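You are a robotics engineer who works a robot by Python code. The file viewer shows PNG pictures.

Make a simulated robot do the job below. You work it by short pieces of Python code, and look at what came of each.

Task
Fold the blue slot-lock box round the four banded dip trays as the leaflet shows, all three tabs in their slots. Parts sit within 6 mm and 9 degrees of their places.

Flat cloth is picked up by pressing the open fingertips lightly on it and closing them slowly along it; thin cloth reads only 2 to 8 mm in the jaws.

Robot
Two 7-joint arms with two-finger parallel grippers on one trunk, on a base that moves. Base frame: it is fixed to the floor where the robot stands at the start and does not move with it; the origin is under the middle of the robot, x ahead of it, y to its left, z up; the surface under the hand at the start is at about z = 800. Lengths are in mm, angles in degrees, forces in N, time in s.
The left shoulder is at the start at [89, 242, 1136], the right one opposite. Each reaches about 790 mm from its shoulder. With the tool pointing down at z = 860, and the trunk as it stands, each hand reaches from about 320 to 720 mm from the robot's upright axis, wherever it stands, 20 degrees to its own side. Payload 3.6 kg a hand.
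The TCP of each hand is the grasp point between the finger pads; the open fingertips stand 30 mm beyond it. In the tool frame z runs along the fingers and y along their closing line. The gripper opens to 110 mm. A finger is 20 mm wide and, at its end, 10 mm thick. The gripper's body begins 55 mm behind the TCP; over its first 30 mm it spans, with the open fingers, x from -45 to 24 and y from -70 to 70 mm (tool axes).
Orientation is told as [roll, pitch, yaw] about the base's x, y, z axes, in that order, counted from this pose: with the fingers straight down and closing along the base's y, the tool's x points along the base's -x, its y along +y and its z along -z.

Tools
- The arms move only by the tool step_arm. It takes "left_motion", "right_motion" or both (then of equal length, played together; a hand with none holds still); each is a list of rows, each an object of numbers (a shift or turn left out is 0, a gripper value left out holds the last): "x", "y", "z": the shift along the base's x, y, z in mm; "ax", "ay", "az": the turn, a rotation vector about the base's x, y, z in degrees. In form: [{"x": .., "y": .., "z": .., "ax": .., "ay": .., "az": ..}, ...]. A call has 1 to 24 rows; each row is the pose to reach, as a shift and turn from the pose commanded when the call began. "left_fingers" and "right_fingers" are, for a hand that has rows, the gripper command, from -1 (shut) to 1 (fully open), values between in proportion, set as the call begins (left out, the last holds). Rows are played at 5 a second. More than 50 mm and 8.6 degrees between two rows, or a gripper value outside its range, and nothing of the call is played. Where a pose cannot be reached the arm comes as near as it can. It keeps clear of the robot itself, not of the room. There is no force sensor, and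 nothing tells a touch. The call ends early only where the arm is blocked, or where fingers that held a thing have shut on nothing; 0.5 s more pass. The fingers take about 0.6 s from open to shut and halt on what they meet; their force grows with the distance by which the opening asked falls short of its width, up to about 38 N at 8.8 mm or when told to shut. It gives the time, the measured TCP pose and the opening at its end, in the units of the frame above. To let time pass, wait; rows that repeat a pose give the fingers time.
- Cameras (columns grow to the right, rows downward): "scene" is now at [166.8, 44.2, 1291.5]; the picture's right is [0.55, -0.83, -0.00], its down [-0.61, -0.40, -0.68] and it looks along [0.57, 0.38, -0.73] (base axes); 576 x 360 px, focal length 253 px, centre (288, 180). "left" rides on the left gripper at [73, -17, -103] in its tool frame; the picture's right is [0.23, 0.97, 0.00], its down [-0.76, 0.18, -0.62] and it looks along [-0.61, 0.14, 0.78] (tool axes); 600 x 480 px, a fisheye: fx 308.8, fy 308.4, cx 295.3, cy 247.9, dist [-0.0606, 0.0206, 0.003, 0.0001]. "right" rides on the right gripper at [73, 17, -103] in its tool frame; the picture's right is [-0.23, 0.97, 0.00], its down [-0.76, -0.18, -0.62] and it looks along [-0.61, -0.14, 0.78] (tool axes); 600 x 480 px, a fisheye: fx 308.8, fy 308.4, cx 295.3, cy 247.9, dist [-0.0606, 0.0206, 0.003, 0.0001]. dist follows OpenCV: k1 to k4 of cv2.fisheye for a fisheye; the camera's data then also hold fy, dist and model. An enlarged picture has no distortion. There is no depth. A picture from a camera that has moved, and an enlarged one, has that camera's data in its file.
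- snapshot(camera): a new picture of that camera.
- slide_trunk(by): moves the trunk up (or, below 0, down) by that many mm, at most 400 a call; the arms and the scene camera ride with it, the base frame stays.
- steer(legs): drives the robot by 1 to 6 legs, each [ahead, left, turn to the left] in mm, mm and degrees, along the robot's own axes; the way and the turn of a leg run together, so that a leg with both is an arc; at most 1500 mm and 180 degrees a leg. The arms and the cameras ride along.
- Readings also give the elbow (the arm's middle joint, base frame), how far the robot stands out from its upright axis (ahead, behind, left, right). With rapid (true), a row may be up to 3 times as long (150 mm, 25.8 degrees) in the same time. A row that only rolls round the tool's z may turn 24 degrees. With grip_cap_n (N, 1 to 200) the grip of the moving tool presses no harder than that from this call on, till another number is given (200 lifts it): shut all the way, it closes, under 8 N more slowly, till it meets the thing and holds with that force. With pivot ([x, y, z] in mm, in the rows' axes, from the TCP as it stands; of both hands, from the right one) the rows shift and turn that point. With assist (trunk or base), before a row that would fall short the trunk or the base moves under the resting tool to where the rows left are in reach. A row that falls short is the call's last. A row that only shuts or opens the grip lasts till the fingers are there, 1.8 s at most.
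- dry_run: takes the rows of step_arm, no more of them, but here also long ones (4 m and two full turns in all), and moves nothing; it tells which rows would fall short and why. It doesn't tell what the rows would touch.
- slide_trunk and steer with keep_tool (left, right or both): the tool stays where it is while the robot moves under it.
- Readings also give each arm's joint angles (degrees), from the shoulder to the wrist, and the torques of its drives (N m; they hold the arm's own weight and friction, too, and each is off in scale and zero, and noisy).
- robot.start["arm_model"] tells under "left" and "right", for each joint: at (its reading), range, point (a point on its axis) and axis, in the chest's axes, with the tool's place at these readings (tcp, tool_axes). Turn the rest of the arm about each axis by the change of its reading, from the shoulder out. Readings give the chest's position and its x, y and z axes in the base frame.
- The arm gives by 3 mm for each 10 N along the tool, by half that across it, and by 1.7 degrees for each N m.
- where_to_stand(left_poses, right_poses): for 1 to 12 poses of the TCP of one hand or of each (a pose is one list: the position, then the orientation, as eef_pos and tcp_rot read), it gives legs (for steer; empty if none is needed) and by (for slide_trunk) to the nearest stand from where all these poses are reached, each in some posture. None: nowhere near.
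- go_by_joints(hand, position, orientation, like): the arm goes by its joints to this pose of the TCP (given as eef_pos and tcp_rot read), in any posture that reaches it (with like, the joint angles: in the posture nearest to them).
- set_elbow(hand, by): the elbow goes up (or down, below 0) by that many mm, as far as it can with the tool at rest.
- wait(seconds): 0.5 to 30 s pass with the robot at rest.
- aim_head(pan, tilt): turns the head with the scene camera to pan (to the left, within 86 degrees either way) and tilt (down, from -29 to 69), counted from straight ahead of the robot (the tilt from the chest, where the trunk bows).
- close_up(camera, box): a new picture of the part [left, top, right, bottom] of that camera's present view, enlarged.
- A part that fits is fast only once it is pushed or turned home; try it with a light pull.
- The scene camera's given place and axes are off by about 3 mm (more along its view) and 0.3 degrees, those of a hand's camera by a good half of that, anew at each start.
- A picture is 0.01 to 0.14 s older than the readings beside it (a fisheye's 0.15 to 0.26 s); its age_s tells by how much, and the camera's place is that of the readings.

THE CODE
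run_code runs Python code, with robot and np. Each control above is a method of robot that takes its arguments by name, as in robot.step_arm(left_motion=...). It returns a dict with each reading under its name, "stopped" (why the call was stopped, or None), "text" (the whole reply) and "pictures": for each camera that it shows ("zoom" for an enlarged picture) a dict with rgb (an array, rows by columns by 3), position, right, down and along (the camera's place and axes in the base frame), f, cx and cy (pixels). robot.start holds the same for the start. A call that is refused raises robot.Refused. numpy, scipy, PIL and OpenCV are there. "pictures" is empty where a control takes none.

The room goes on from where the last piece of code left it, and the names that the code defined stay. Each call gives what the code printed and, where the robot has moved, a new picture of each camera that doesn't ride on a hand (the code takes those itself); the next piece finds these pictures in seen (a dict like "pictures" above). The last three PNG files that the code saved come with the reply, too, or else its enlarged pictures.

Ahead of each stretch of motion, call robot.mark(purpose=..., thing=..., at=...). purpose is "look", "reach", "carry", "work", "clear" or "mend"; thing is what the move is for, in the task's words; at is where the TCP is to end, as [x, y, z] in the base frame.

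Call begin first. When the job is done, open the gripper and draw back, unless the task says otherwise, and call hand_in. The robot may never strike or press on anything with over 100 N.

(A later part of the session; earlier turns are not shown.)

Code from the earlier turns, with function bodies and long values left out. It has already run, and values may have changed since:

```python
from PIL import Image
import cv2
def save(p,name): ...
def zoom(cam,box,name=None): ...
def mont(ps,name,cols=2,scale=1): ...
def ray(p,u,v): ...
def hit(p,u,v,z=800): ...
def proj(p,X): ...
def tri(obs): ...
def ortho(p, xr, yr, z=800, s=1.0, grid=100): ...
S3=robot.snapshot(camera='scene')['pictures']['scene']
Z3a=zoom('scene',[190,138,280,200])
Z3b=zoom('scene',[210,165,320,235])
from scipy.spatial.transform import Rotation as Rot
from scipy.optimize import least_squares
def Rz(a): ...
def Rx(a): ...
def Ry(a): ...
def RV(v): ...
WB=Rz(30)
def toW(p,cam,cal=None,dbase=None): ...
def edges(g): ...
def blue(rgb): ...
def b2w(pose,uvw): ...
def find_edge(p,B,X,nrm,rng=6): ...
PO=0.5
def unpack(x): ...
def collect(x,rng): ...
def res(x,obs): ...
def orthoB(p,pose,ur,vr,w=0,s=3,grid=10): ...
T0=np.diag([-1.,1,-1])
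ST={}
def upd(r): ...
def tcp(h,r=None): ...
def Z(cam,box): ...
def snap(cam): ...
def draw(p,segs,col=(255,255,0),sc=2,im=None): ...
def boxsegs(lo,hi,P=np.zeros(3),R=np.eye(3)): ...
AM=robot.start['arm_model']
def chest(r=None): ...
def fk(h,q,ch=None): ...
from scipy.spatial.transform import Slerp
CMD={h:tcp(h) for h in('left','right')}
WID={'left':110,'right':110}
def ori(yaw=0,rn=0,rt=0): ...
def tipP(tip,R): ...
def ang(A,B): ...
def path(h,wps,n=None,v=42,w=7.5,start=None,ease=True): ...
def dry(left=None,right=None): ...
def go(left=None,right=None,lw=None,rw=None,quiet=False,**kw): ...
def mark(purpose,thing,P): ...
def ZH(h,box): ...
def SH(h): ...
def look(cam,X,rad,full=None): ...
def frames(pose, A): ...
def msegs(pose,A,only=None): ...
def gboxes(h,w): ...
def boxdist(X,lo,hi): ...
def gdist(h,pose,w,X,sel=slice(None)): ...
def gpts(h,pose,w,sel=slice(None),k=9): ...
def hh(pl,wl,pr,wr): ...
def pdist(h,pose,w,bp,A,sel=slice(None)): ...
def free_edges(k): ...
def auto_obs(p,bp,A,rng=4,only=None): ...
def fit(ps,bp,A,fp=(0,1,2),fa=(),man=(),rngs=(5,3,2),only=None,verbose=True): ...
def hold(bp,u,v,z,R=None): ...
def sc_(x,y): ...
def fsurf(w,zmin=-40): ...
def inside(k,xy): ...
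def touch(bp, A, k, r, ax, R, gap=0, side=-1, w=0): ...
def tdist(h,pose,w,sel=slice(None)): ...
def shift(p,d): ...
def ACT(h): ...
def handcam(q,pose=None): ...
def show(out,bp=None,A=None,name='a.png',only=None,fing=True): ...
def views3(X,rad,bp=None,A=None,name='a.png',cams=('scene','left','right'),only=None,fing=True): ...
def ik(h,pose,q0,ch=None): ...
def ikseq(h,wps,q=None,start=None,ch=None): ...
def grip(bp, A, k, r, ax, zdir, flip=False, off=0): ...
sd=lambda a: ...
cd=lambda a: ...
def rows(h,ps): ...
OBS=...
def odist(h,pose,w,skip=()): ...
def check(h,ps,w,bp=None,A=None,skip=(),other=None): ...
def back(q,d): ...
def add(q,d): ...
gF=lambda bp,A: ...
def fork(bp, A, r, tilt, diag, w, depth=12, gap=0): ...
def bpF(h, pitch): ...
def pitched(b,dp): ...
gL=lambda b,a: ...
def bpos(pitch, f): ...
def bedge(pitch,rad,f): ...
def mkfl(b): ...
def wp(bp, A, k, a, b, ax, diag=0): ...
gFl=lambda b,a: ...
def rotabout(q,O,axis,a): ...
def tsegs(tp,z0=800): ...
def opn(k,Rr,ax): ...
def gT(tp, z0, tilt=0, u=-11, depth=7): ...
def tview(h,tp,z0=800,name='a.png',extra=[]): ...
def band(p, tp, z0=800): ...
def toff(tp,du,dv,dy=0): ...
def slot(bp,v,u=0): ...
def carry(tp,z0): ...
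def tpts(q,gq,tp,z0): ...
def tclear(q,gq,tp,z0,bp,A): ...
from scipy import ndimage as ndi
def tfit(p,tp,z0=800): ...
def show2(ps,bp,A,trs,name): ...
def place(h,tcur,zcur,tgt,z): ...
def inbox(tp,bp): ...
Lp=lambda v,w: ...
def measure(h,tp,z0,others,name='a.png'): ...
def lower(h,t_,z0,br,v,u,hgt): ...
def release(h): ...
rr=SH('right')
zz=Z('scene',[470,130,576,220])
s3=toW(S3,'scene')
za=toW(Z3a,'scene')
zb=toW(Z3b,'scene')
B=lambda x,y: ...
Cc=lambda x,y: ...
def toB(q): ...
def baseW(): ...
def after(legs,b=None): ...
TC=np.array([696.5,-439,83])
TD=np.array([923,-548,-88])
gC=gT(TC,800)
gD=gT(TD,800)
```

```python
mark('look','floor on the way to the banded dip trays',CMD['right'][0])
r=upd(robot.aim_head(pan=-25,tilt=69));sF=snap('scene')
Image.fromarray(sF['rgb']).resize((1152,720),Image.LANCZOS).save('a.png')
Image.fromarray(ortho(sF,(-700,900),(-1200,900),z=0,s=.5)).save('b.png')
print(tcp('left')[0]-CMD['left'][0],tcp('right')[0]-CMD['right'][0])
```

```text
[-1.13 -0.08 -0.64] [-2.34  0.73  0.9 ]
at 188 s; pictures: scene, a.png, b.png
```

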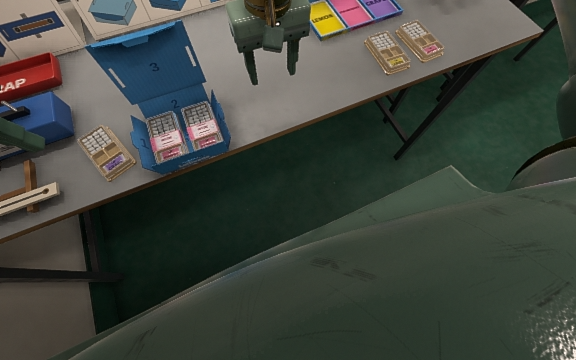

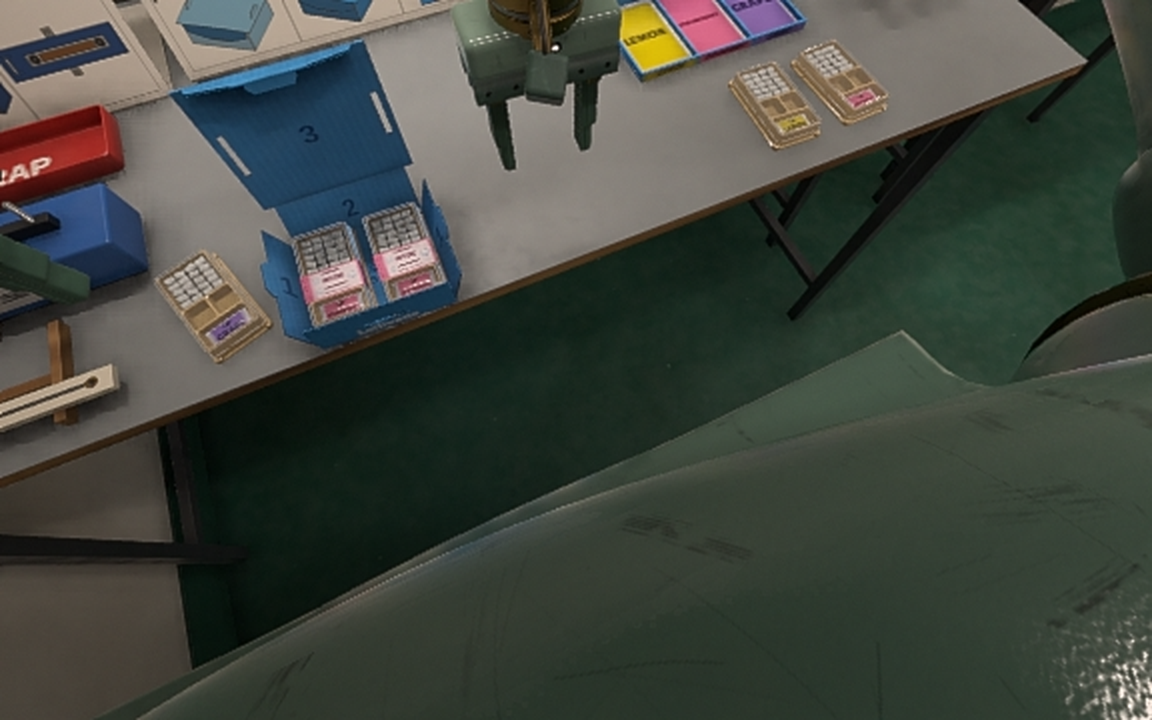

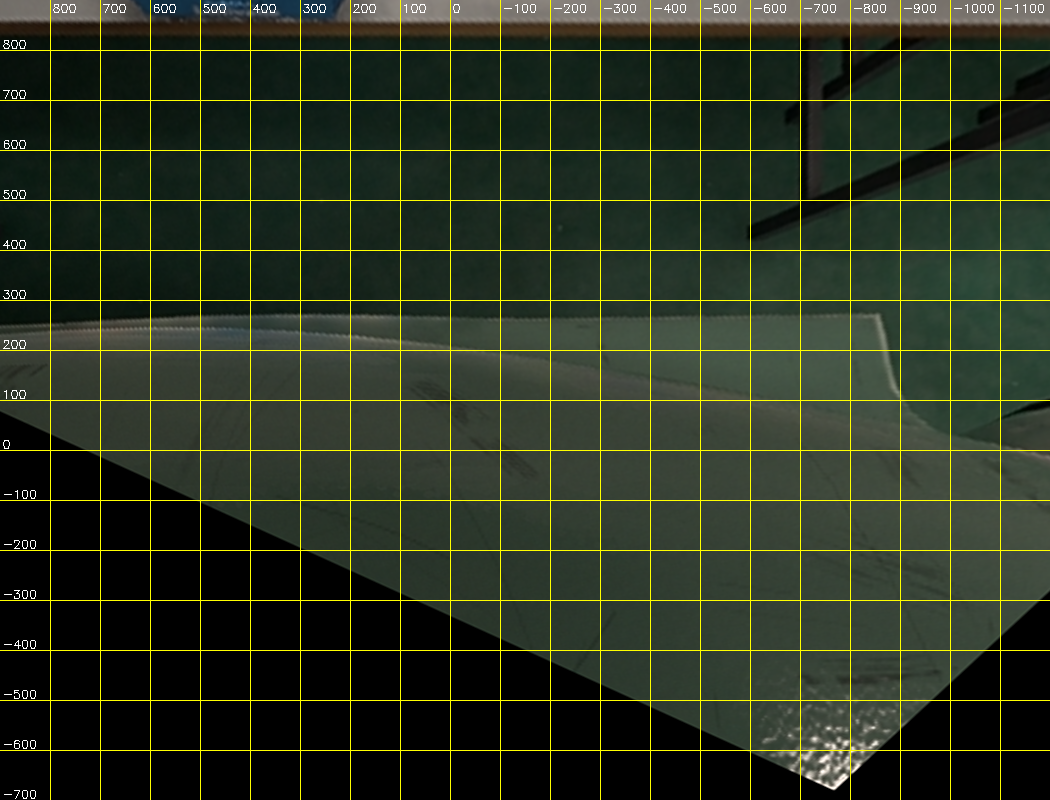

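```python
b0=baseW();C0,CR0=chest()
def chAt(b):
    Q=Rz(b[2]-b0[2]);return np.r_[b[:2],0]+Q@(C0-np.r_[b0[:2],0]),Q@CR0
def poseAt(q,b,bfrom=None):
    bf=b0 if bfrom is None else bfrom
    Q=Rz(b[2]-bf[2]);return np.r_[b[:2],0]+Q@(q[0]-np.r_[bf[:2],0]),Q@q[1]
for dC,dD in [((-50,40),(-60,0)),((-30,25),(-40,0)),((-20,10),(-70,0)),((0,0),(-100,0)),((-80,70),(-60,0))]:
    r=robot.where_to_stand(left_poses=[toB(add(gC,[*dC,0]))],right_poses=[toB(add(gD,[*dD,0]))]);print(dC,dD,r.get('legs'),r.get('by'),after(r['legs']) if r.get('legs') else None)
for b in [(245,-345,12),(240,-320,12),(235,-310,15)]:
    print(b);ch=chAt(np.array(b,float))
    ikseq('left',[('aboveC',add(gC,[0,0,100])),('C',gC)],start=poseAt(CMD['left'],b),ch=ch)
    ikseq('right',[('aboveD',add(gD,[0,0,100])),('D',gD)],start=poseAt(CMD['right'],b),ch=ch)
```

```text
(-50, 40) (-60, 0) [[300.0, -600.0, 0.0]] 0.0 [ 258.78 -372.88    0.6 ]
(-30, 25) (-40, 0) [[450.0, -1125.0, 0.0], [0.0, 0.0, 60.0]] 0.0 [ 414.27 -896.28   60.6 ]
(-20, 10) (-70, 0) [[450.0, -1125.0, 0.0], [0.0, 0.0, 60.0]] 0.0 [ 414.27 -896.28   60.6 ]
(0, 0) (-100, 0) [[300.0, -600.0, 0.0], [0.0, 0.0, -15.0]] 0.0 [ 258.78 -372.88  -14.4 ]
(-80, 70) (-60, 0) [[300.0, -525.0, 0.0], [0.0, 0.0, 15.0]] 0.0 [ 257.99 -297.88   15.6 ]
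(245, -345, 12)
aboveC [ 119.  -22. -112.   66.  142.  -79.  171.] err 21.9 elbow [ 571. -169. 1209.] wrist [ 695. -420. 1134.]
C [  99.  -22. -110.   61.  124.  -79.  171.] err 24.8 elbow [ 580. -168. 1116.] wrist [ 701. -417. 1033.]
aboveD [ 104.   39.  -95.   62. -120.  106.  -91.] err 0.0 elbow [ 669. -677. 1144.] wrist [ 923. -537. 1134.]
D [  92.   37.  -93.   58. -120.   94.  -87.] err 0.0 elbow [ 670. -666. 1091.] wrist [ 923. -537. 1034.]
(240, -320, 12)
aboveC [ 115.  -22. -107.   64.  137.  -80.  171.] err 35.6 elbow [ 570. -144. 1191.] wrist [ 692. -400. 1132.]
C [  93.  -22. -102.   59.  116.  -82.  171.] err 37.0 elbow [ 572. -144. 1091.] wrist [ 696. -399. 1031.]
aboveD [ 104.   41.  -96.   60. -120.  106.  -95.] err 0.0 elbow [ 661. -660. 1144.] wrist [ 923. -537. 1134.]
D [  92.   39.  -94.   56. -119.   94.  -91.] err 0.0 elbow [ 662. -649. 1092.] wrist [ 923. -537. 1034.]
(235, -310, 15)
aboveC [ 109.  -22. -101.   65.  129.  -80.  171.] err 52.4 elbow [ 559. -117. 1168.] wrist [ 683. -376. 1130.]
C [ 87. -22. -95.  61. 105. -84. 171.] err 52.9 elbow [ 552. -119. 1064.] wrist [ 682. -376. 1028.]
aboveD [ 104.   47.  -96.   63. -120.  106.  -95.] err 0.0 elbow [ 660. -658. 1145.] wrist [ 923. -537. 1134.]
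D [  92.   45.  -94.   58. -118.   93.  -91.] err 0.0 elbow [ 662. -648. 1095.] wrist [ 923. -537. 1034.]
at 188 s; pictures: scene
```

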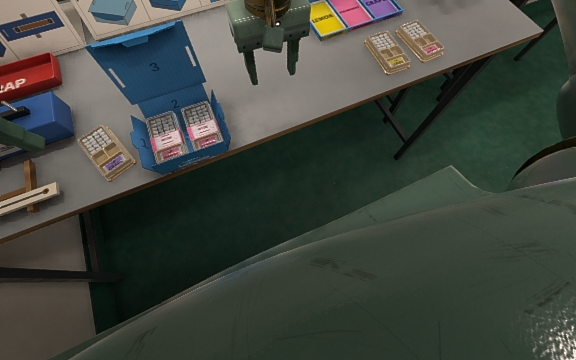

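```python
for b in [(245,-375,0),(245,-375,-4),(230,-385,0),(120,-450,-5),(100,-420,-10),(80,-400,-15),(120,-480,0)]:
    print(b,'leg',round(np.hypot(418-b[0],-592-b[1])));ch=chAt(np.array(b,float))
    for tl in (0,-10):
        g=gT(TC,800,tilt=tl);ikseq('left',[('aboveC%d'%tl,add(g,[0,0,80])),('C',g)],start=poseAt(CMD['left'],b),ch=ch)
    if b[0]>200: ikseq('right',[('aboveD',add(gD,[0,0,90])),('D',gD)],start=poseAt(CMD['right'],b),ch=ch)
```

```text
(245, -375, 0) leg 278
aboveC0 [ 132.  -14. -131.   84.  151.  -62.  171.] err 0.0 elbow [ 597. -227. 1270.] wrist [ 695. -450. 1114.]
C [ 122.  -18. -136.   81.  143.  -54.  171.] err 0.0 elbow [ 611. -244. 1218.] wrist [ 695. -450. 1034.]
aboveC-10 [ 127.   -4. -125.   90.  141.  -56.  171.] err 0.0 elbow [ 616. -176. 1257.] wrist [ 700. -412. 1112.]
C [ 119.   -8. -132.   87.  133.  -47.  170.] err 0.0 elbow [ 628. -195. 1210.] wrist [ 700. -412. 1032.]
aboveD [ 101.    6.  -96.   28. -119.  106. -104.] err 0.1 elbow [ 645. -618. 1134.] wrist [ 923. -537. 1124.]
D [  92.   -2.  -94.   12. -117.   96. -107.] err 1.2 elbow [ 638. -575. 1083.] wrist [ 921. -537. 1034.]
(245, -375, -4) leg 278
aboveC0 [ 134.  -11. -134.   89.  152.  -58.  171.] err 0.0 elbow [ 606. -234. 1284.] wrist [ 695. -450. 1114.]
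C [ 125.  -15. -140.   86.  144.  -49.  171.] err 0.0 elbow [ 620. -255. 1234.] wrist [ 695. -450. 1034.]
aboveC-10 [ 131.   -1. -129.   95.  142.  -51.  171.] err 0.0 elbow [ 625. -183. 1273.] wrist [ 700. -412. 1112.]
C [ 122.   -6. -136.   92.  134.  -41.  170.] err 0.0 elbow [ 639. -207. 1227.] wrist [ 700. -412. 1032.]
aboveD [ 101.   -6.  -95.   11. -118.  105. -112.] err 7.2 elbow [ 625. -577. 1129.] wrist [ 912. -538. 1124.]
D [  92.   -6.  -95.   11. -116.   92. -106.] err 12.8 elbow [ 621. -577. 1083.] wrist [ 904. -540. 1035.]
(230, -385, 0) leg 280
aboveC0 [ 129.  -12. -129.   82.  149.  -65.  171.] err 0.0 elbow [ 591. -223. 1261.] wrist [ 695. -450. 1114.]
C [ 119.  -15. -135.   79.  141.  -58.  171.] err 0.0 elbow [ 604. -238. 1209.] wrist [ 695. -450. 1034.]
aboveC-10 [ 125.   -1. -123.   88.  139.  -59.  171.] err 0.0 elbow [ 608. -171. 1244.] wrist [ 700. -412. 1112.]
C [ 116.   -5. -129.   85.  132.  -51.  170.] err 0.0 elbow [ 619. -189. 1198.] wrist [ 700. -412. 1032.]
aboveD [ 101.   -3.  -95.   11. -118.  105. -111.] err 6.4 elbow [ 627. -579. 1129.] wrist [ 913. -538. 1124.]
D [  92.   -3.  -95.   11. -115.   92. -106.] err 12.0 elbow [ 622. -579. 1083.] wrist [ 905. -540. 1035.]
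(120, -450, -5) leg 330
aboveC0 [ 111.    9. -112.   70.  133.  -89.  171.] err 0.0 elbow [ 537. -216. 1180.] wrist [ 695. -450. 1114.]
C [ 103.    7. -115.   66.  126.  -81.  167.] err 0.0 elbow [ 540. -227. 1134.] wrist [ 695. -450. 1034.]
aboveC-10 [ 107.   17. -105.   74.  130.  -85.  167.] err 0.0 elbow [ 537. -177. 1161.] wrist [ 700. -412. 1112.]
C [  99.   15. -107.   71.  122.  -76.  162.] err 0.0 elbow [ 539. -187. 1117.] wrist [ 700. -412. 1032.]
(100, -420, -10) leg 362
aboveC0 [ 111.   11. -113.   66.  134.  -90.  171.] err 0.0 elbow [ 537. -216. 1178.] wrist [ 695. -450. 1114.]
C [ 103.    9. -116.   63.  127.  -81.  167.] err 0.0 elbow [ 539. -227. 1133.] wrist [ 695. -450. 1034.]
aboveC-10 [ 107.   18. -105.   71.  130.  -85.  168.] err 0.0 elbow [ 539. -176. 1159.] wrist [ 700. -412. 1112.]
C [  99.   16. -107.   68.  123.  -76.  163.] err 0.0 elbow [ 540. -185. 1115.] wrist [ 700. -412. 1032.]
(80, -400, -15) leg 389
aboveC0 [ 111.   14. -113.   65.  135.  -90.  171.] err 0.0 elbow [ 536. -216. 1176.] wrist [ 695. -450. 1114.]
C [ 103.   12. -116.   61.  128.  -82.  167.] err 0.0 elbow [ 537. -228. 1131.] wrist [ 695. -450. 1034.]
aboveC-10 [ 107.   22. -105.   70.  130.  -85.  168.] err 0.0 elbow [ 539. -175. 1157.] wrist [ 700. -412. 1112.]
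C [  99.   20. -107.   66.  123.  -77.  163.] err 0.0 elbow [ 539. -186. 1114.] wrist [ 700. -412. 1032.]
(120, -480, 0) leg 318
aboveC0 [ 108.    6. -107.   66.  131.  -94.  168.] err 0.0 elbow [ 518. -227. 1166.] wrist [ 695. -450. 1114.]
C [ 100.    4. -110.   62.  124.  -85.  164.] err 0.0 elbow [ 519. -237. 1120.] wrist [ 695. -450. 1034.]
aboveC-10 [ 106.   13. -103.   70.  131.  -87.  162.] err 0.0 elbow [ 516. -193. 1156.] wrist [ 700. -412. 1112.]
C [  98.   11. -106.   66.  124.  -78.  158.] err 0.0 elbow [ 517. -202. 1111.] wrist [ 700. -412. 1032.]
at 188 s; pictures: none, as the robot has not moved
```

```python
def leg(bfrom,bto):
    t=bto[2]-bfrom[2];so=least_squares(lambda x:after([[x[0],x[1],t]],bfrom)[:2]-np.array(bto[:2]),[1.,1.]);return [round(float(so.x[0]),1),round(float(so.x[1]),1),round(float(t),2)]
def drive(stands):
    b=baseW();ls=[]
    for s_ in stands: ls.append(leg(b,s_));b=np.array(s_,float)
    r=upd(robot.steer(legs=ls));print(ls,r['stopped'],baseW(),r['stands out'])
    for h in('left','right'): CMD[h]=tcp(h);print(h,CMD[h][0]+30*CMD[h][1][:,2])
    return r
BHOME=baseW();SC=np.array([125,-410,-10.])
mark('reach','banded dip tray',poseAt(CMD['left'],SC)[0])
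upd(robot.aim_head(pan=0,tilt=42))
r=drive([(-47,-130,.6),SC]);print(r['text'])
```

```text
[[-3.2, -353.9, -0.0], [194.6, -265.3, -10.6]] None [ 121.63 -409.93  -10.1 ] [537.0, 323.0, 560.0, 467.0]
left [ 631.84 -259.75  929.96]
right [ 566.67 -634.05  901.2 ]
time_s: 195.0
left_eef_pos: [675.0, 96.9, 959.3]
left_tcp_rot: [-11.9, -2.1, 9.3]
left_gripper_width: 0.0
left_joint angles: [99.3, 58.4, -85.8, 110.5, 128.2, -100.2, 72.1]
left_joint torques: [12.78, -0.11, 6.91, -0.54, -0.06, 0.2, -0.09]
left_elbow: [401.1, 259.8, 1132.1]
right_eef_pos: [807.7, -265.9, 931.2]
right_tcp_rot: [0.2, -0.2, 14.4]
right_gripper_width: 60.3
right_joint angles: [105.9, 36.3, -98.6, 107.7, -118.9, 100.1, -134.4]
right_joint torques: [13.53, -1.49, 5.21, -0.47, 0.08, -0.14, 0.02]
right_elbow: [782.5, -551.1, 1155.9]
trunk travel left (down, up): [-252.0, 511.0]
robot x, y, heading: [310.3, -294.2, 19.9]
stands out: [537.0, 323.0, 560.0, 467.0]
chest position: [374.7, -270.4, 1140.9]
chest axes: [[0.9227, 0.3333, -0.1935], [-0.3398, 0.9405, -0.0004], [0.1819, 0.0661, 0.9811]]
head pan, tilt: [0.1, 42.1]
at 195 s; pictures: scene
```

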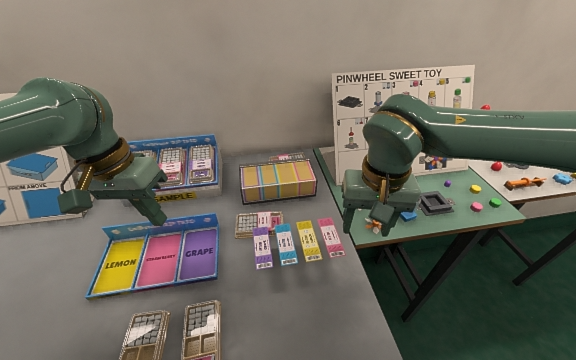

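```python
zC=look('scene',[700,-445,815],65);zD=look('scene',[900,-530,830],90)
ims=[draw(zC,tsegs(TC),sc=1.6),draw(zD,tsegs(TD)+boxsegs(np.array([773,-601,800]),np.array([873,-401,860]),np.zeros(3),np.eye(3)),sc=1.6)]
mont(ims,'a.png')
t1=tfit(zC,TC)
Image.fromarray(orthoB(zC,[*TC,821],(-75,75),(-70,70),s=5)).save('b.png')
```

```text
tray [ 690.1  -435.17   74.98] band [35.4  71.42]
at 195 s; pictures: a.png, b.png
```

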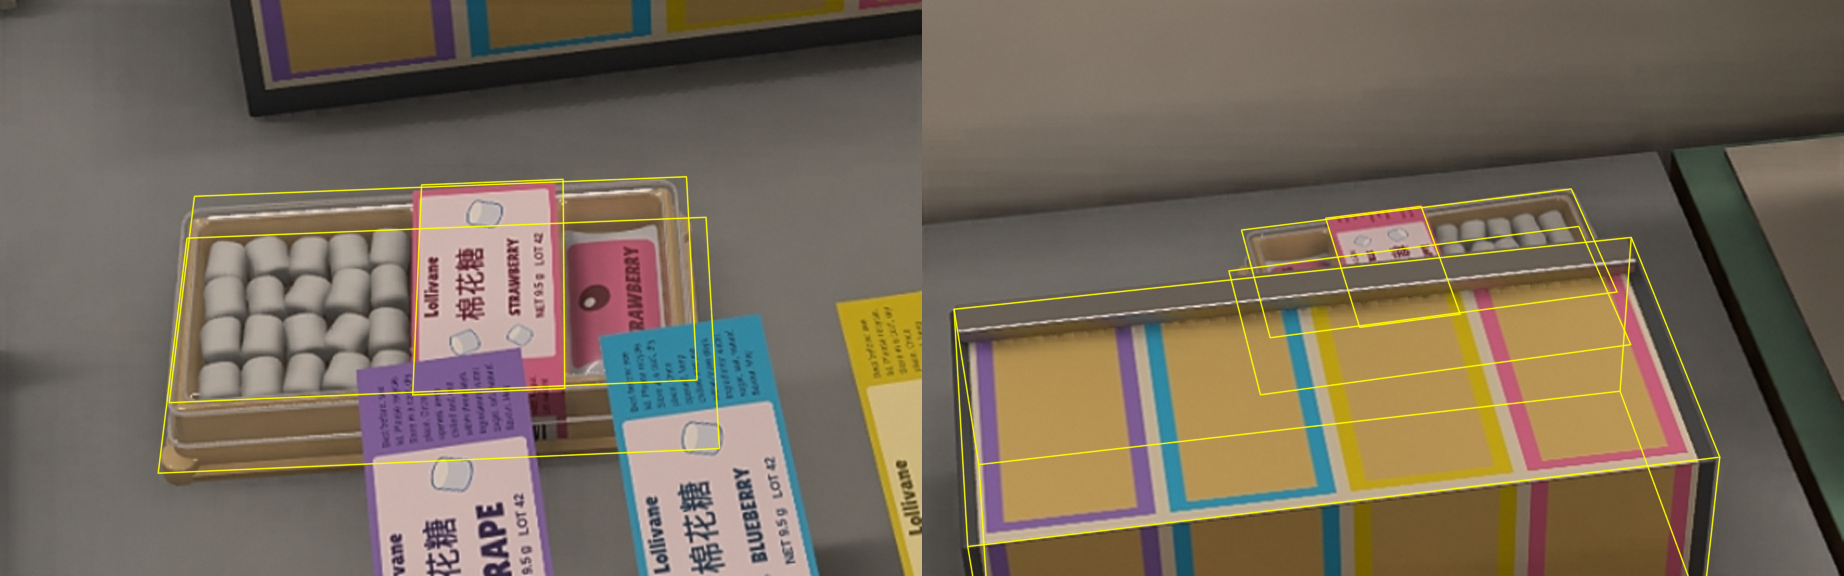

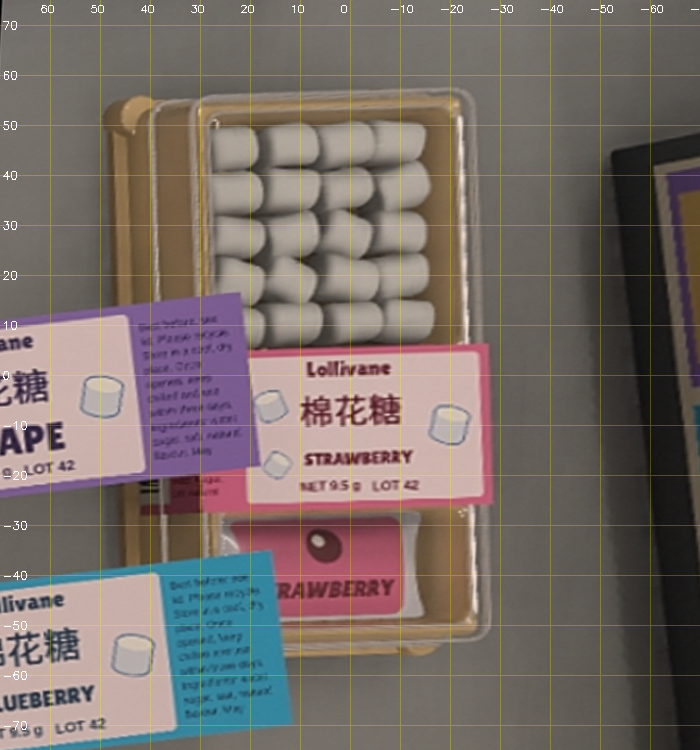

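```python
TC=toff(TC,1.0,1.3,1.8);print(TC)
OBS.pop('A',None);OBS.pop('B',None)
OBS.update(bands=((596.7,-508,0),(47,88,65)),dispenser=((823,-501,0),(50,100,63)),sample=((890,-220,0),(75,128,130)),pin=((900,-880,0),(100,220,260)))
gC=gT(TC,800,tilt=0,depth=9);aC=add(gC,[1.5,0,62])
preD=tipP([570,-800,965],ori(-105))
pl=path('left',[add((0.5*(CMD['left'][0]+aC[0]),Slerp([0,1],Rot.from_matrix([CMD['left'][1],aC[1]]))(.6).as_matrix()),[0,0,25]),aC],n=18)
pr=path('right',[preD],n=18)
dry(left=pl+[gC],right=pr+[pr[-1]])
WID['right']=66;check('left',pl+[gC],68,other=pr)
```

```text
[ 695.33 -437.85   84.8 ]
0 [ 633. -264.  930.] tab 120.7 ('head', 70) hh 279
1 [ 636. -271.  930.] tab 121.1 ('head', 71) hh 281
2 [ 639. -279.  930.] tab 121.4 ('head', 73) hh 280
3 [ 642. -287.  929.] tab 121.7 ('head', 74) hh 273
4 [ 646. -297.  929.] tab 121.9 ('head', 75) hh 256
5 [ 649. -306.  929.] tab 122.0 ('head', 70) hh 240
6 [ 653. -316.  928.] tab 122.2 ('head', 65) hh 226
7 [ 656. -327.  928.] tab 122.3 ('head', 61) hh 213
8 [ 660. -338.  928.] tab 122.4 ('head', 58) hh 201
9 [ 664. -349.  927.] tab 122.5 ('head', 57) hh 192
10 [ 668. -360.  926.] tab 122.0 ('head', 58) hh 185
11 [ 672. -373.  922.] tab 118.8 ('head', 58) hh 179
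12 [ 676. -386.  915.] tab 112.9 ('head', 60) hh 176
13 [ 681. -401.  907.] tab 105.0 ('bands', 48) hh 174
14 [ 685. -416.  897.] tab 95.7 ('bands', 32) hh 174
15 [ 690. -431.  886.] tab 85.5 ('bands', 21) hh 173
16 [ 694. -443.  878.] tab 77.7 ('bands', 14) hh 173
17 [ 696. -449.  874.] tab 74.0 ('bands', 12) hh 174
18 [ 694. -449.  812.] tab 12.0 ('bands', 1) hh 198
at 195 s; pictures: scene
```

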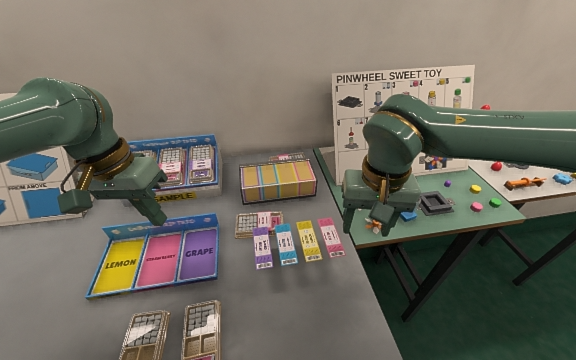

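```python
print(dry(left=pl+[gC],right=pr+[pr[-1]]))
ikseq('right',[('pre',preD)]);ikseq('left',[('a',aC),('g',gC)]);
```

```text
every row is in reach
pre [ 110.   56.  -93.  100. -122.  114.  -79.] err 0.0 elbow [ 316. -937. 1166.] wrist [ 570. -800. 1185.]
a [ 116.    9. -124.   73.  137.  -78.  171.] err 0.0 elbow [ 556. -219. 1200.] wrist [ 696. -449. 1094.]
g [ 109.    7. -126.   70.  132.  -71.  169.] err 0.0 elbow [ 560. -229. 1163.] wrist [ 694. -449. 1032.]
at 195 s; pictures: scene
```

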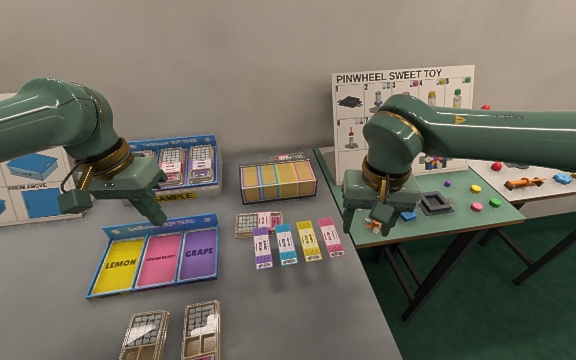

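```python
mark('reach','banded dip tray',gC[0])
go(left=pl,right=pr,lw=67,rw=65)
p=tview('left',TC);t1=tfit(p,TC)
l_=SH('left');fs=sum([boxsegs(lo,hi,*CMD['left']) for lo,hi in gboxes('left',67)[:2]],[])
l2=look('left',[680,-450,850],75)
Image.fromarray(draw(l2,fs+tsegs(TC)+boxsegs(np.array([550,-452,863]),np.array([643.5,-420,864]),np.zeros(3),np.eye(3)),sc=1.5)).save('b.png')
```

```text
left cmd [ 695.83 -448.8   904.  ] err [ 0.97  0.31 -0.4 ] [0.01 0.1  0.1 ] w 67.1 q [114.9, 9.3, -121.8, 72.7, 136.1, -79.5, 172.3] tq [18.22, 0.61, 5.42, -2.67, -0.17, -0.05, 0.0]
right cmd [ 570. -800.  995.] err [-0.96  0.    0.5 ] [0.37 0.21 0.  ] w 65.1 q [110.1, 56.3, -92.7, 100.3, -121.9, 114.7, -79.1] tq [12.32, -1.9, 5.72, -0.56, 0.12, -0.13, 0.0]
tray [ 692.13 -438.     84.54] band [32.19 58.12]
at 200 s; pictures: scene, a.png, b.png
```

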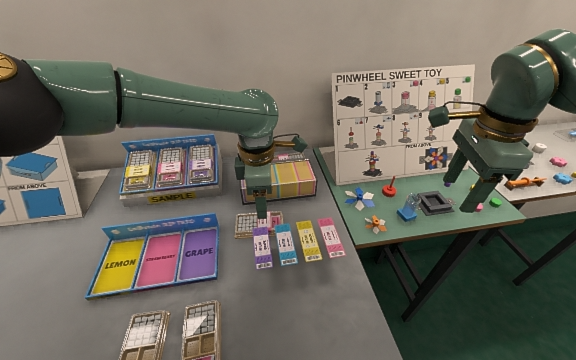

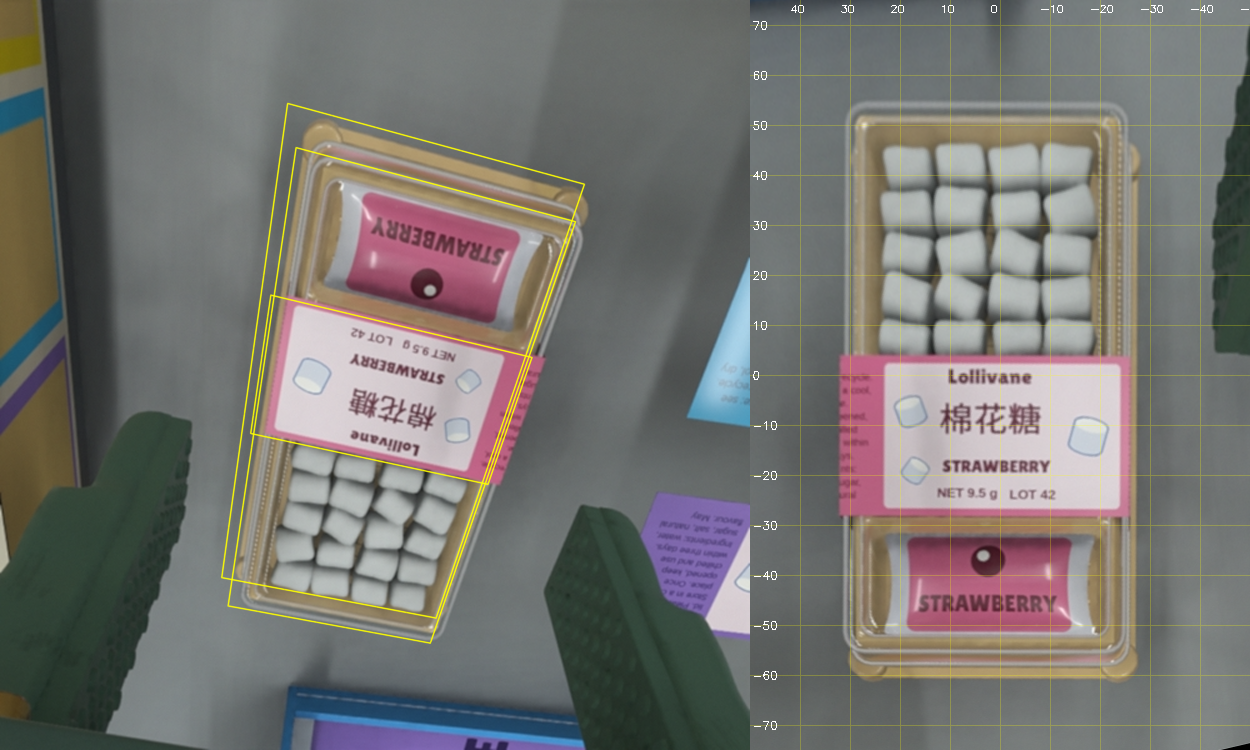

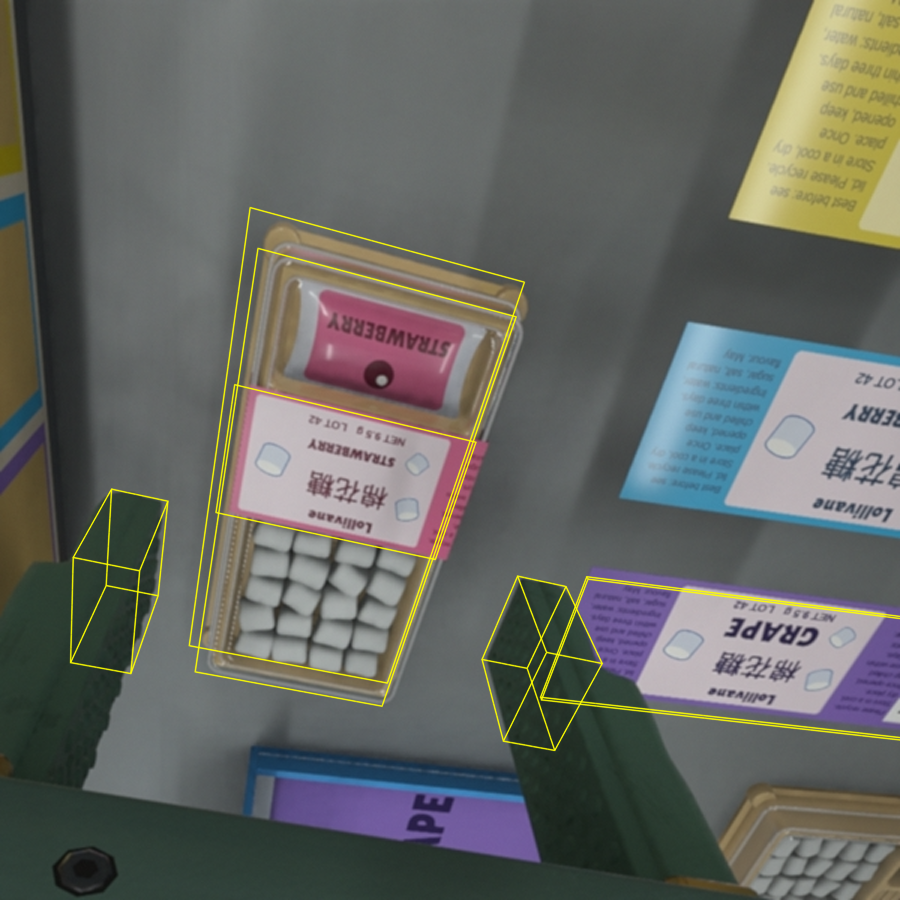

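```python
TC=t1;gC=add(gT(TC,800,tilt=0,depth=7.5),[2.6,0,0])
go(left=path('left',[add(gC,[.6,0,25]),gC],v=18))
a_=look('left',[680,-450,835],75)
r=go(left=[gC],lw=0,grip_cap_n=18)
b_=look('left',[680,-450,835],75);mont([a_,b_],'a.png',scale=1.3)
```

```text
left cmd [ 693.68 -448.95  843.5 ] err [ 0.01 -2.14 -1.7 ] [0.11 0.09 0.26] w 67.1 q [108.0, 7.7, -123.2, 69.7, 130.1, -74.1, 170.9] tq [18.63, -0.05, 5.08, -2.41, -0.19, 0.08, 0.0]
left cmd [ 693.68 -448.95  843.5 ] err [ 0.74 -2.67  0.9 ] [0.12 0.19 0.26] w 55.8 q [108.0, 7.6, -123.1, 69.6, 130.3, -74.4, 170.9] tq [18.7, 0.39, 5.31, -2.73, -0.04, -0.12, -0.07]
at 202 s; pictures: scene, a.png
```

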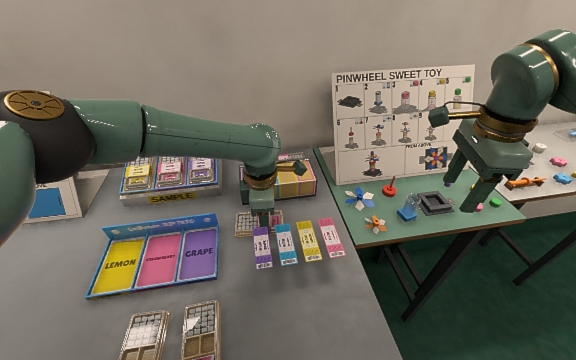

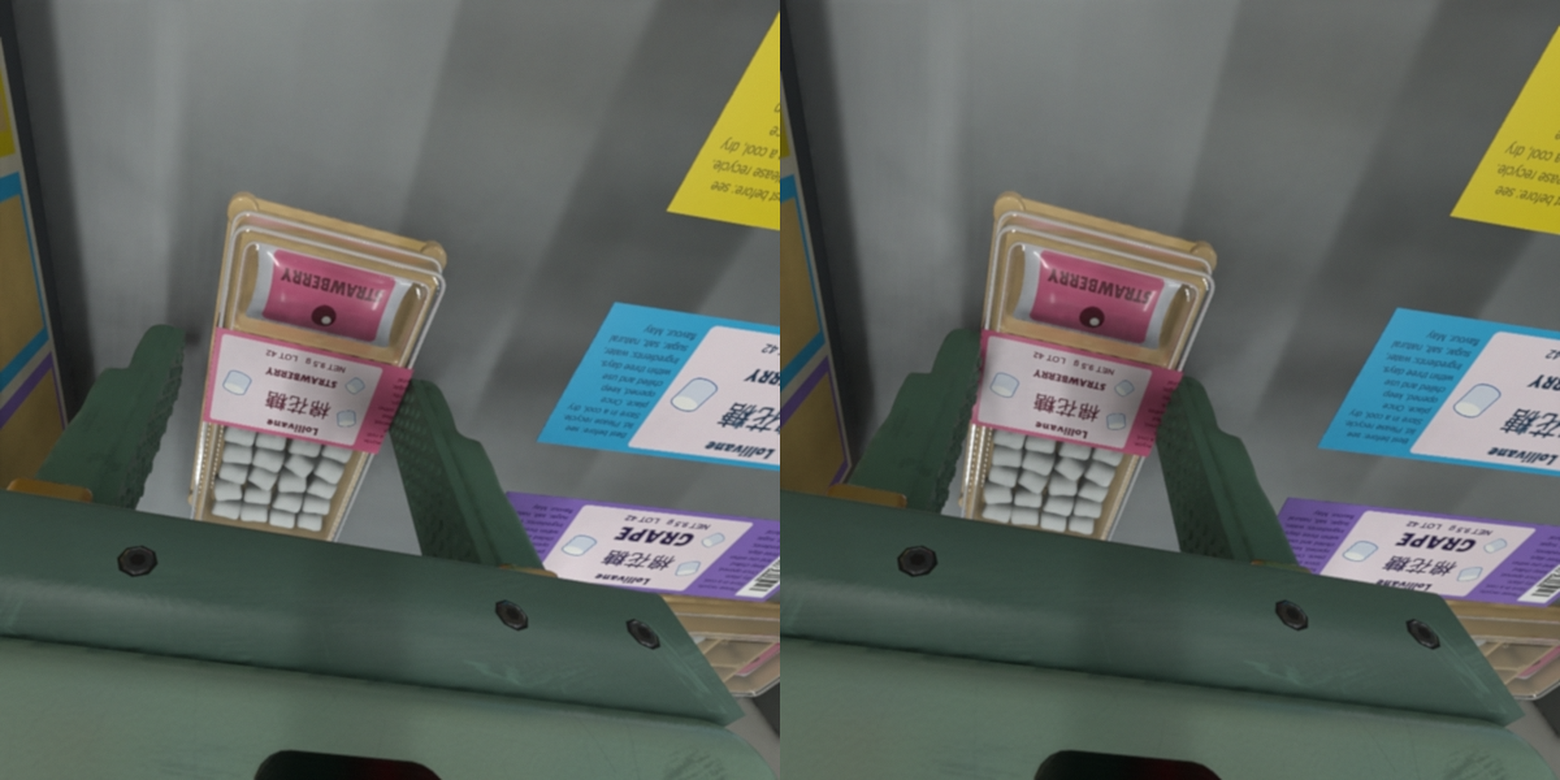

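```python
tC=tfit(look('left',[TC[0],TC[1],815],70),TC);gCq=CMD['left']
def rob(x,y,z,yaw,b=None):
    b=baseW() if b is None else b
    return tipP(np.r_[b[:2],0]+Rz(b[2])@[x,y,z],ori(yaw+b[2]))
def held(h,gq,tp,z0,q=None):
    q=CMD[h] if q is None else q;Q=q[1]@gq[1].T;c=q[0]+Q@(np.array([tp[0],tp[1],z0])-gq[0]);d=Q@Rz(tp[2])[:,0]
    return np.array([c[0],c[1],np.degrees(np.arctan2(d[1],d[0]))]),c[2]
cl=rob(445,135,935,-2);mark('carry','banded dip tray',cl[0])
pl=path('left',[add(gC,[0,0,70])],n=4,ease=False);pl[0]=add(gC,[0,0,8]);pl[1]=add(gC,[0,0,24]);pl[2]=add(gC,[0,0,46])
pl+=path('left',[tipP([682,-437,918],ori(72)),cl],start=pl[-1],n=15)
print(dry(left=pl));print([np.round(q[0]-[0,0,30]).tolist() for q in pl])
go(left=pl)
t_,z_=held('left',gCq,tC,800);print(t_,z_);p=tview('left',t_,z_);tfit(p,t_,z_)
```

```text
tray [ 692.67 -466.6    85.53] band [18.2  31.08]
every row is in reach
[[694.0, -449.0, 822.0], [694.0, -449.0, 838.0], [694.0, -449.0, 860.0], [694.0, -449.0, 884.0], [690.0, -445.0, 897.0], [684.0, -439.0, 916.0], [676.0, -432.0, 921.0], [669.0, -425.0, 923.0], [662.0, -418.0, 926.0], [654.0, -411.0, 928.0], [646.0, -404.0, 930.0], [638.0, -397.0, 931.0], [630.0, -391.0, 933.0], [621.0, -384.0, 933.0], [612.0, -377.0, 934.0], [603.0, -370.0, 935.0], [594.0, -363.0, 935.0], [587.0, -357.0, 935.0], [583.0, -355.0, 935.0]]
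left cmd [ 583.28 -354.88  965.  ] err [ 1.22 -1.52  0.9 ] [ 0.06 -0.22  0.  ] w 55.8 q [117.6, 36.1, -105.5, 114.8, 128.3, -95.3, 102.9] tq [14.02, -1.8, 6.68, -1.43, -0.19, 0.01, -0.07]
[ 565.86 -351.83  -11.11] 921.5
tray [ 565.9  -351.91  -11.37] band [17.95 31.3 ]
at 206 s; pictures: scene, a.png
```

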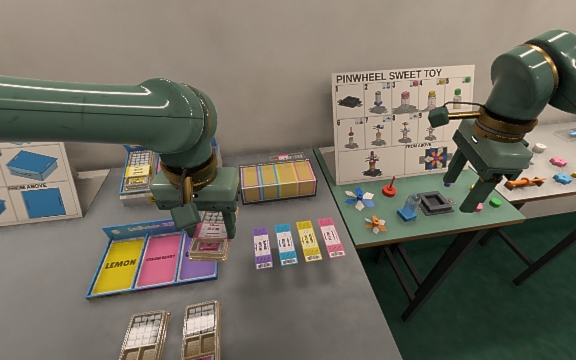

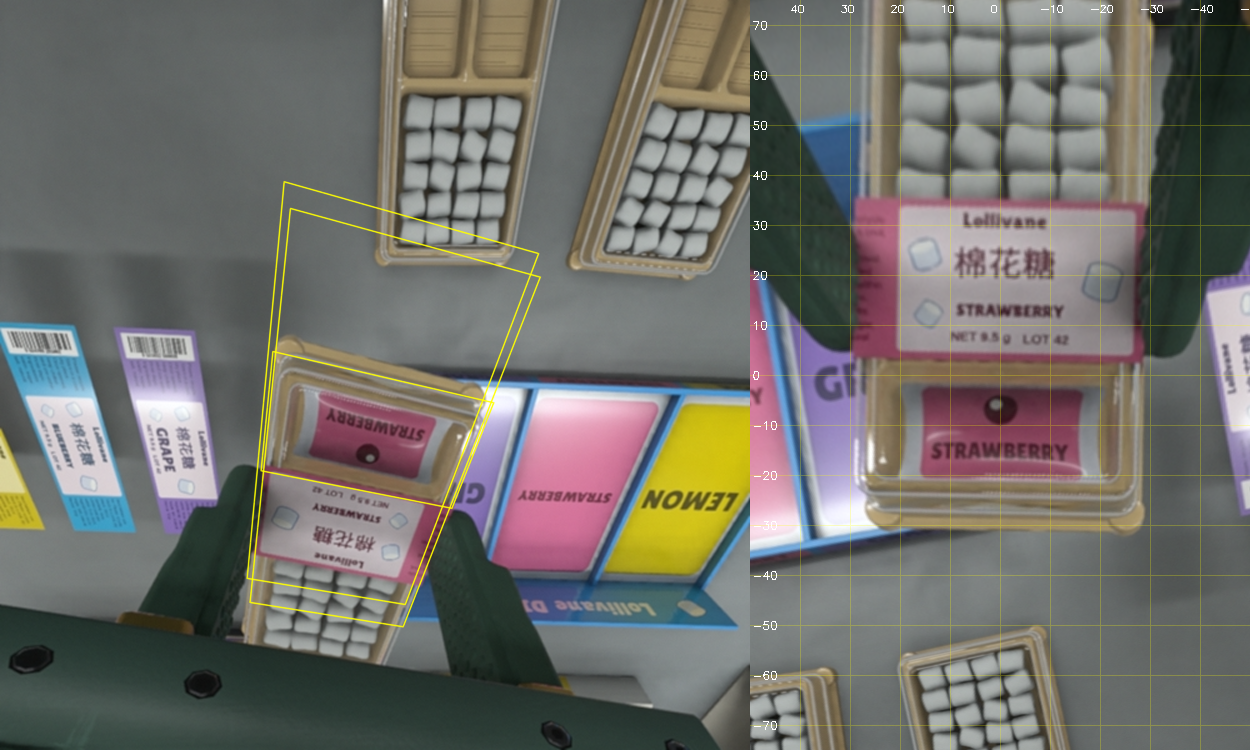

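```python
tt=tfit(l2,TC,801.5)
US=np.arange(6.4,-29.7,-.25);VS=np.arange(27.5,-27.6,-.25);UU,VV=np.meshgrid(US,VS,indexing='ij')
def tsamp(p,tp,z0,U=UU,V=VV,pr=(0,0),g=None):
    X=np.stack([U,V,0*U],-1)@(Rz(tp[2])@Ry(-pr[0])@Rx(pr[1])).T+[tp[0],tp[1],z0+21]
    uv=proj(p,X)-PO;g=p['rgb'][...,1].astype(float) if g is None else g
    return ndi.map_coordinates(g,[uv[...,1],uv[...,0]],order=1,mode='nearest')
TEM=tsamp(l2,tt,801.5);TM=(UU<4.0)&(UU>-27.2)
def tmatch(p,tp,z0,free='',rng=12,mask=None,verbose=True):
    tp=np.array(tp,float);g=p['rgb'][...,1].astype(float);M=TM if mask is None else TM&mask
    if rng:
        U,V=np.meshgrid(np.arange(US[0]+rng,US[-1]-rng-.1,-.25),np.arange(VS[0]+rng,VS[-1]-rng-.1,-.25),indexing='ij')
        c=cv2.matchTemplate(ndi.gaussian_filter(tsamp(p,tp,z0,U,V),2).astype(np.float32),ndi.gaussian_filter(TEM,2).astype(np.float32),cv2.TM_CCOEFF_NORMED,mask=M.astype(np.float32))
        i,j=np.unravel_index(np.nanargmax(c),c.shape);tp=toff(tp,rng-i/4,rng-j/4)
    x=np.r_[tp,z0,0,0];idx=[0,1,2]+([3] if 'z' in free else [])+([4,5] if 'r' in free else [])
    for sg in(4,1.5):
        def nz(a):
            w=M*1.;a=ndi.gaussian_filter(a*w,sg)/(ndi.gaussian_filter(w,sg)+1e-9)-ndi.gaussian_filter(a*w,16)/(ndi.gaussian_filter(w,16)+1e-9);a=a[M][::3];return (a-a.mean())/a.std()
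        T_=nz(TEM)
        def f(d):
            y=x.copy();y[idx]+=d;return nz(tsamp(p,y[:3],y[3],pr=y[4:],g=g))-T_
        so=least_squares(f,np.zeros(len(idx)),jac=lambda d:np.stack([(f(d+.05*e)-f(d-.05*e))/.1 for e in np.eye(len(d))],1),max_nfev=15);x[idx]+=so.x
    if verbose: print('match',x,'ncc %.2f'%(1-np.mean(so.fun**2)/2))
    return x[:3],x[3]
t2,z2=tmatch(p,toff(t_,31,0),z_);tmatch(p,t2,z_,'z');tmatch(p,t2,z_,'zr');
sC=look('scene',[t2[0],t2[1],z_+15],70);tmatch(sC,t2,z_)
mont([draw(sC,tsegs(t2,z_)+sum([boxsegs(lo,hi,*CMD['left']) for lo,hi in gboxes('left',57)[:2]],[]),sc=2)],'a.png',cols=1)
```

```text
tray [ 692.14 -438.52   84.64] band [31.88 57.72]
match [ 596.11 -357.44  -12.15  921.5     0.      0.  ] ncc 0.96
match [ 595.54 -357.46  -12.17  922.44    0.      0.  ] ncc 0.97
match [ 595.54 -357.45  -12.1   922.44   -0.04    0.14] ncc 0.97
match [ 600.76 -357.55  -12.01  921.5     0.      0.  ] ncc 0.86
at 206 s; pictures: a.png
```

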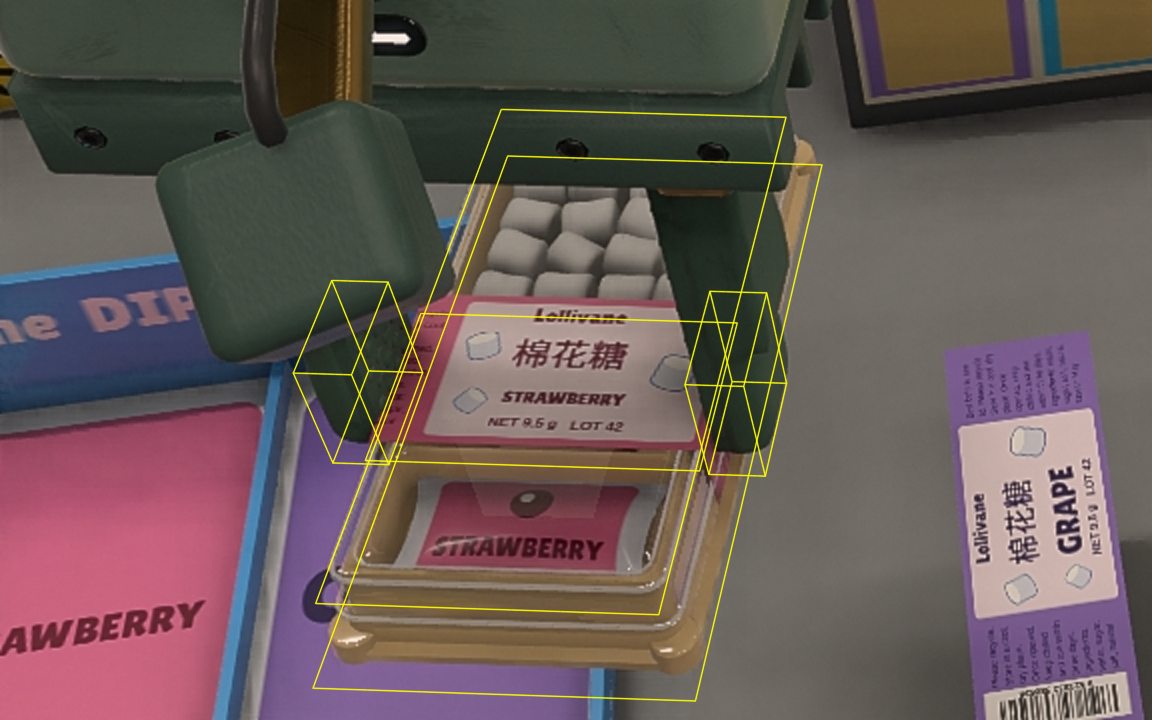

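```python
t2,z2=tmatch(p,t2,z_,'z');HL=(CMD['left'],t2,z2)
SD=np.array([230,-335,15.]);mark('reach','banded dip tray',gD[0])
r=drive([SD])
aD=add(gT(TD,800,depth=5.5),[0,0,62])
pr=path('right',[add(aD,[-30,4,42]),aD],v=30)
print(dry(right=pr+[gT(TD,800,depth=5.5)]));ikseq('right',[('a',aD),('g',gD)]);check('right',pr,65)
```

```text
match [ 595.54 -357.46  -12.17  922.44    0.      0.  ] ncc 0.97
[[112.5, 70.6, 25.1]] None [ 229.16 -334.49   15.7 ] [569.0, 311.0, 471.0, 552.0]
left [624.08 -88.8  936.  ]
right [ 802.93 -493.18  965.9 ]
every row is in reach
a [  99.   44.  -94.   62. -120.  102.  -90.] err 0.0 elbow [ 667. -670. 1125.] wrist [ 923. -537. 1097.]
g [  92.   42.  -93.   58. -119.   94.  -88.] err 0.0 elbow [ 668. -661. 1093.] wrist [ 923. -537. 1034.]
0 [ 816. -500.  963.] tab 162.8 ('dispenser', 100)
1 [ 838. -512.  955.] tab 155.2 ('dispenser', 92)
2 [ 858. -522.  945.] tab 144.8 ('dispenser', 82)
3 [ 877. -529.  932.] tab 132.4 ('dispenser', 69)
4 [ 893. -533.  919.] tab 118.8 ('dispenser', 56)
5 [ 908. -536.  901.] tab 101.3 ('dispenser', 38)
6 [ 918. -537.  885.] tab 85.3 ('dispenser', 22)
7 [ 923. -537.  878.] tab 77.5 ('dispenser', 16)
at 209 s; pictures: scene
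```

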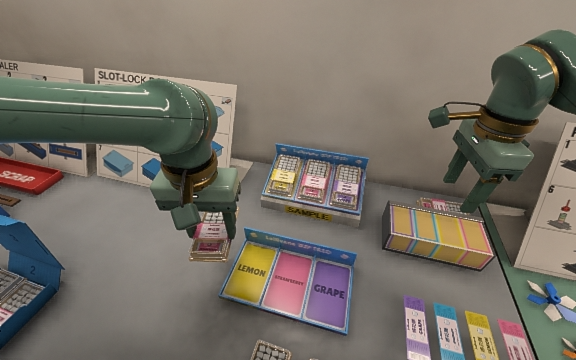

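```python
go(right=pr)
p=look('right',[TD[0]-10,TD[1],830],85);t1,_=tmatch(p,TD,800);t1z,z1=tmatch(p,TD,800,'z')
fs=sum([boxsegs(lo,hi,*CMD['right']) for lo,hi in gboxes('right',65)[:2]],[]);ds=boxsegs(np.array([773,-601,800]),np.array([873,-401,860]),np.zeros(3),np.eye(3))
sD=look('scene',[900,-535,860],70)
mont([draw(p,fs+tsegs(t1z,z1)+ds,sc=1.5),draw(sD,fs+ds+tsegs(t1),sc=1.55)],'a.png')
```

```text
right cmd [ 922.62 -537.01  907.5 ] err [-1.17 -1.8  -0.3 ] [0.1 0.1 0.2] w 65.1 q [99.0, 44.7, -93.9, 62.7, -120.4, 101.8, -90.4] tq [15.77, 0.59, 4.95, -0.07, 0.06, -0.22, 0.02]
match [ 922.14 -547.64  -87.05  800.      0.      0.  ] ncc 0.93
match [ 922.26 -547.15  -87.05  801.27    0.      0.  ] ncc 0.94
at 211 s; pictures: scene, a.png
```

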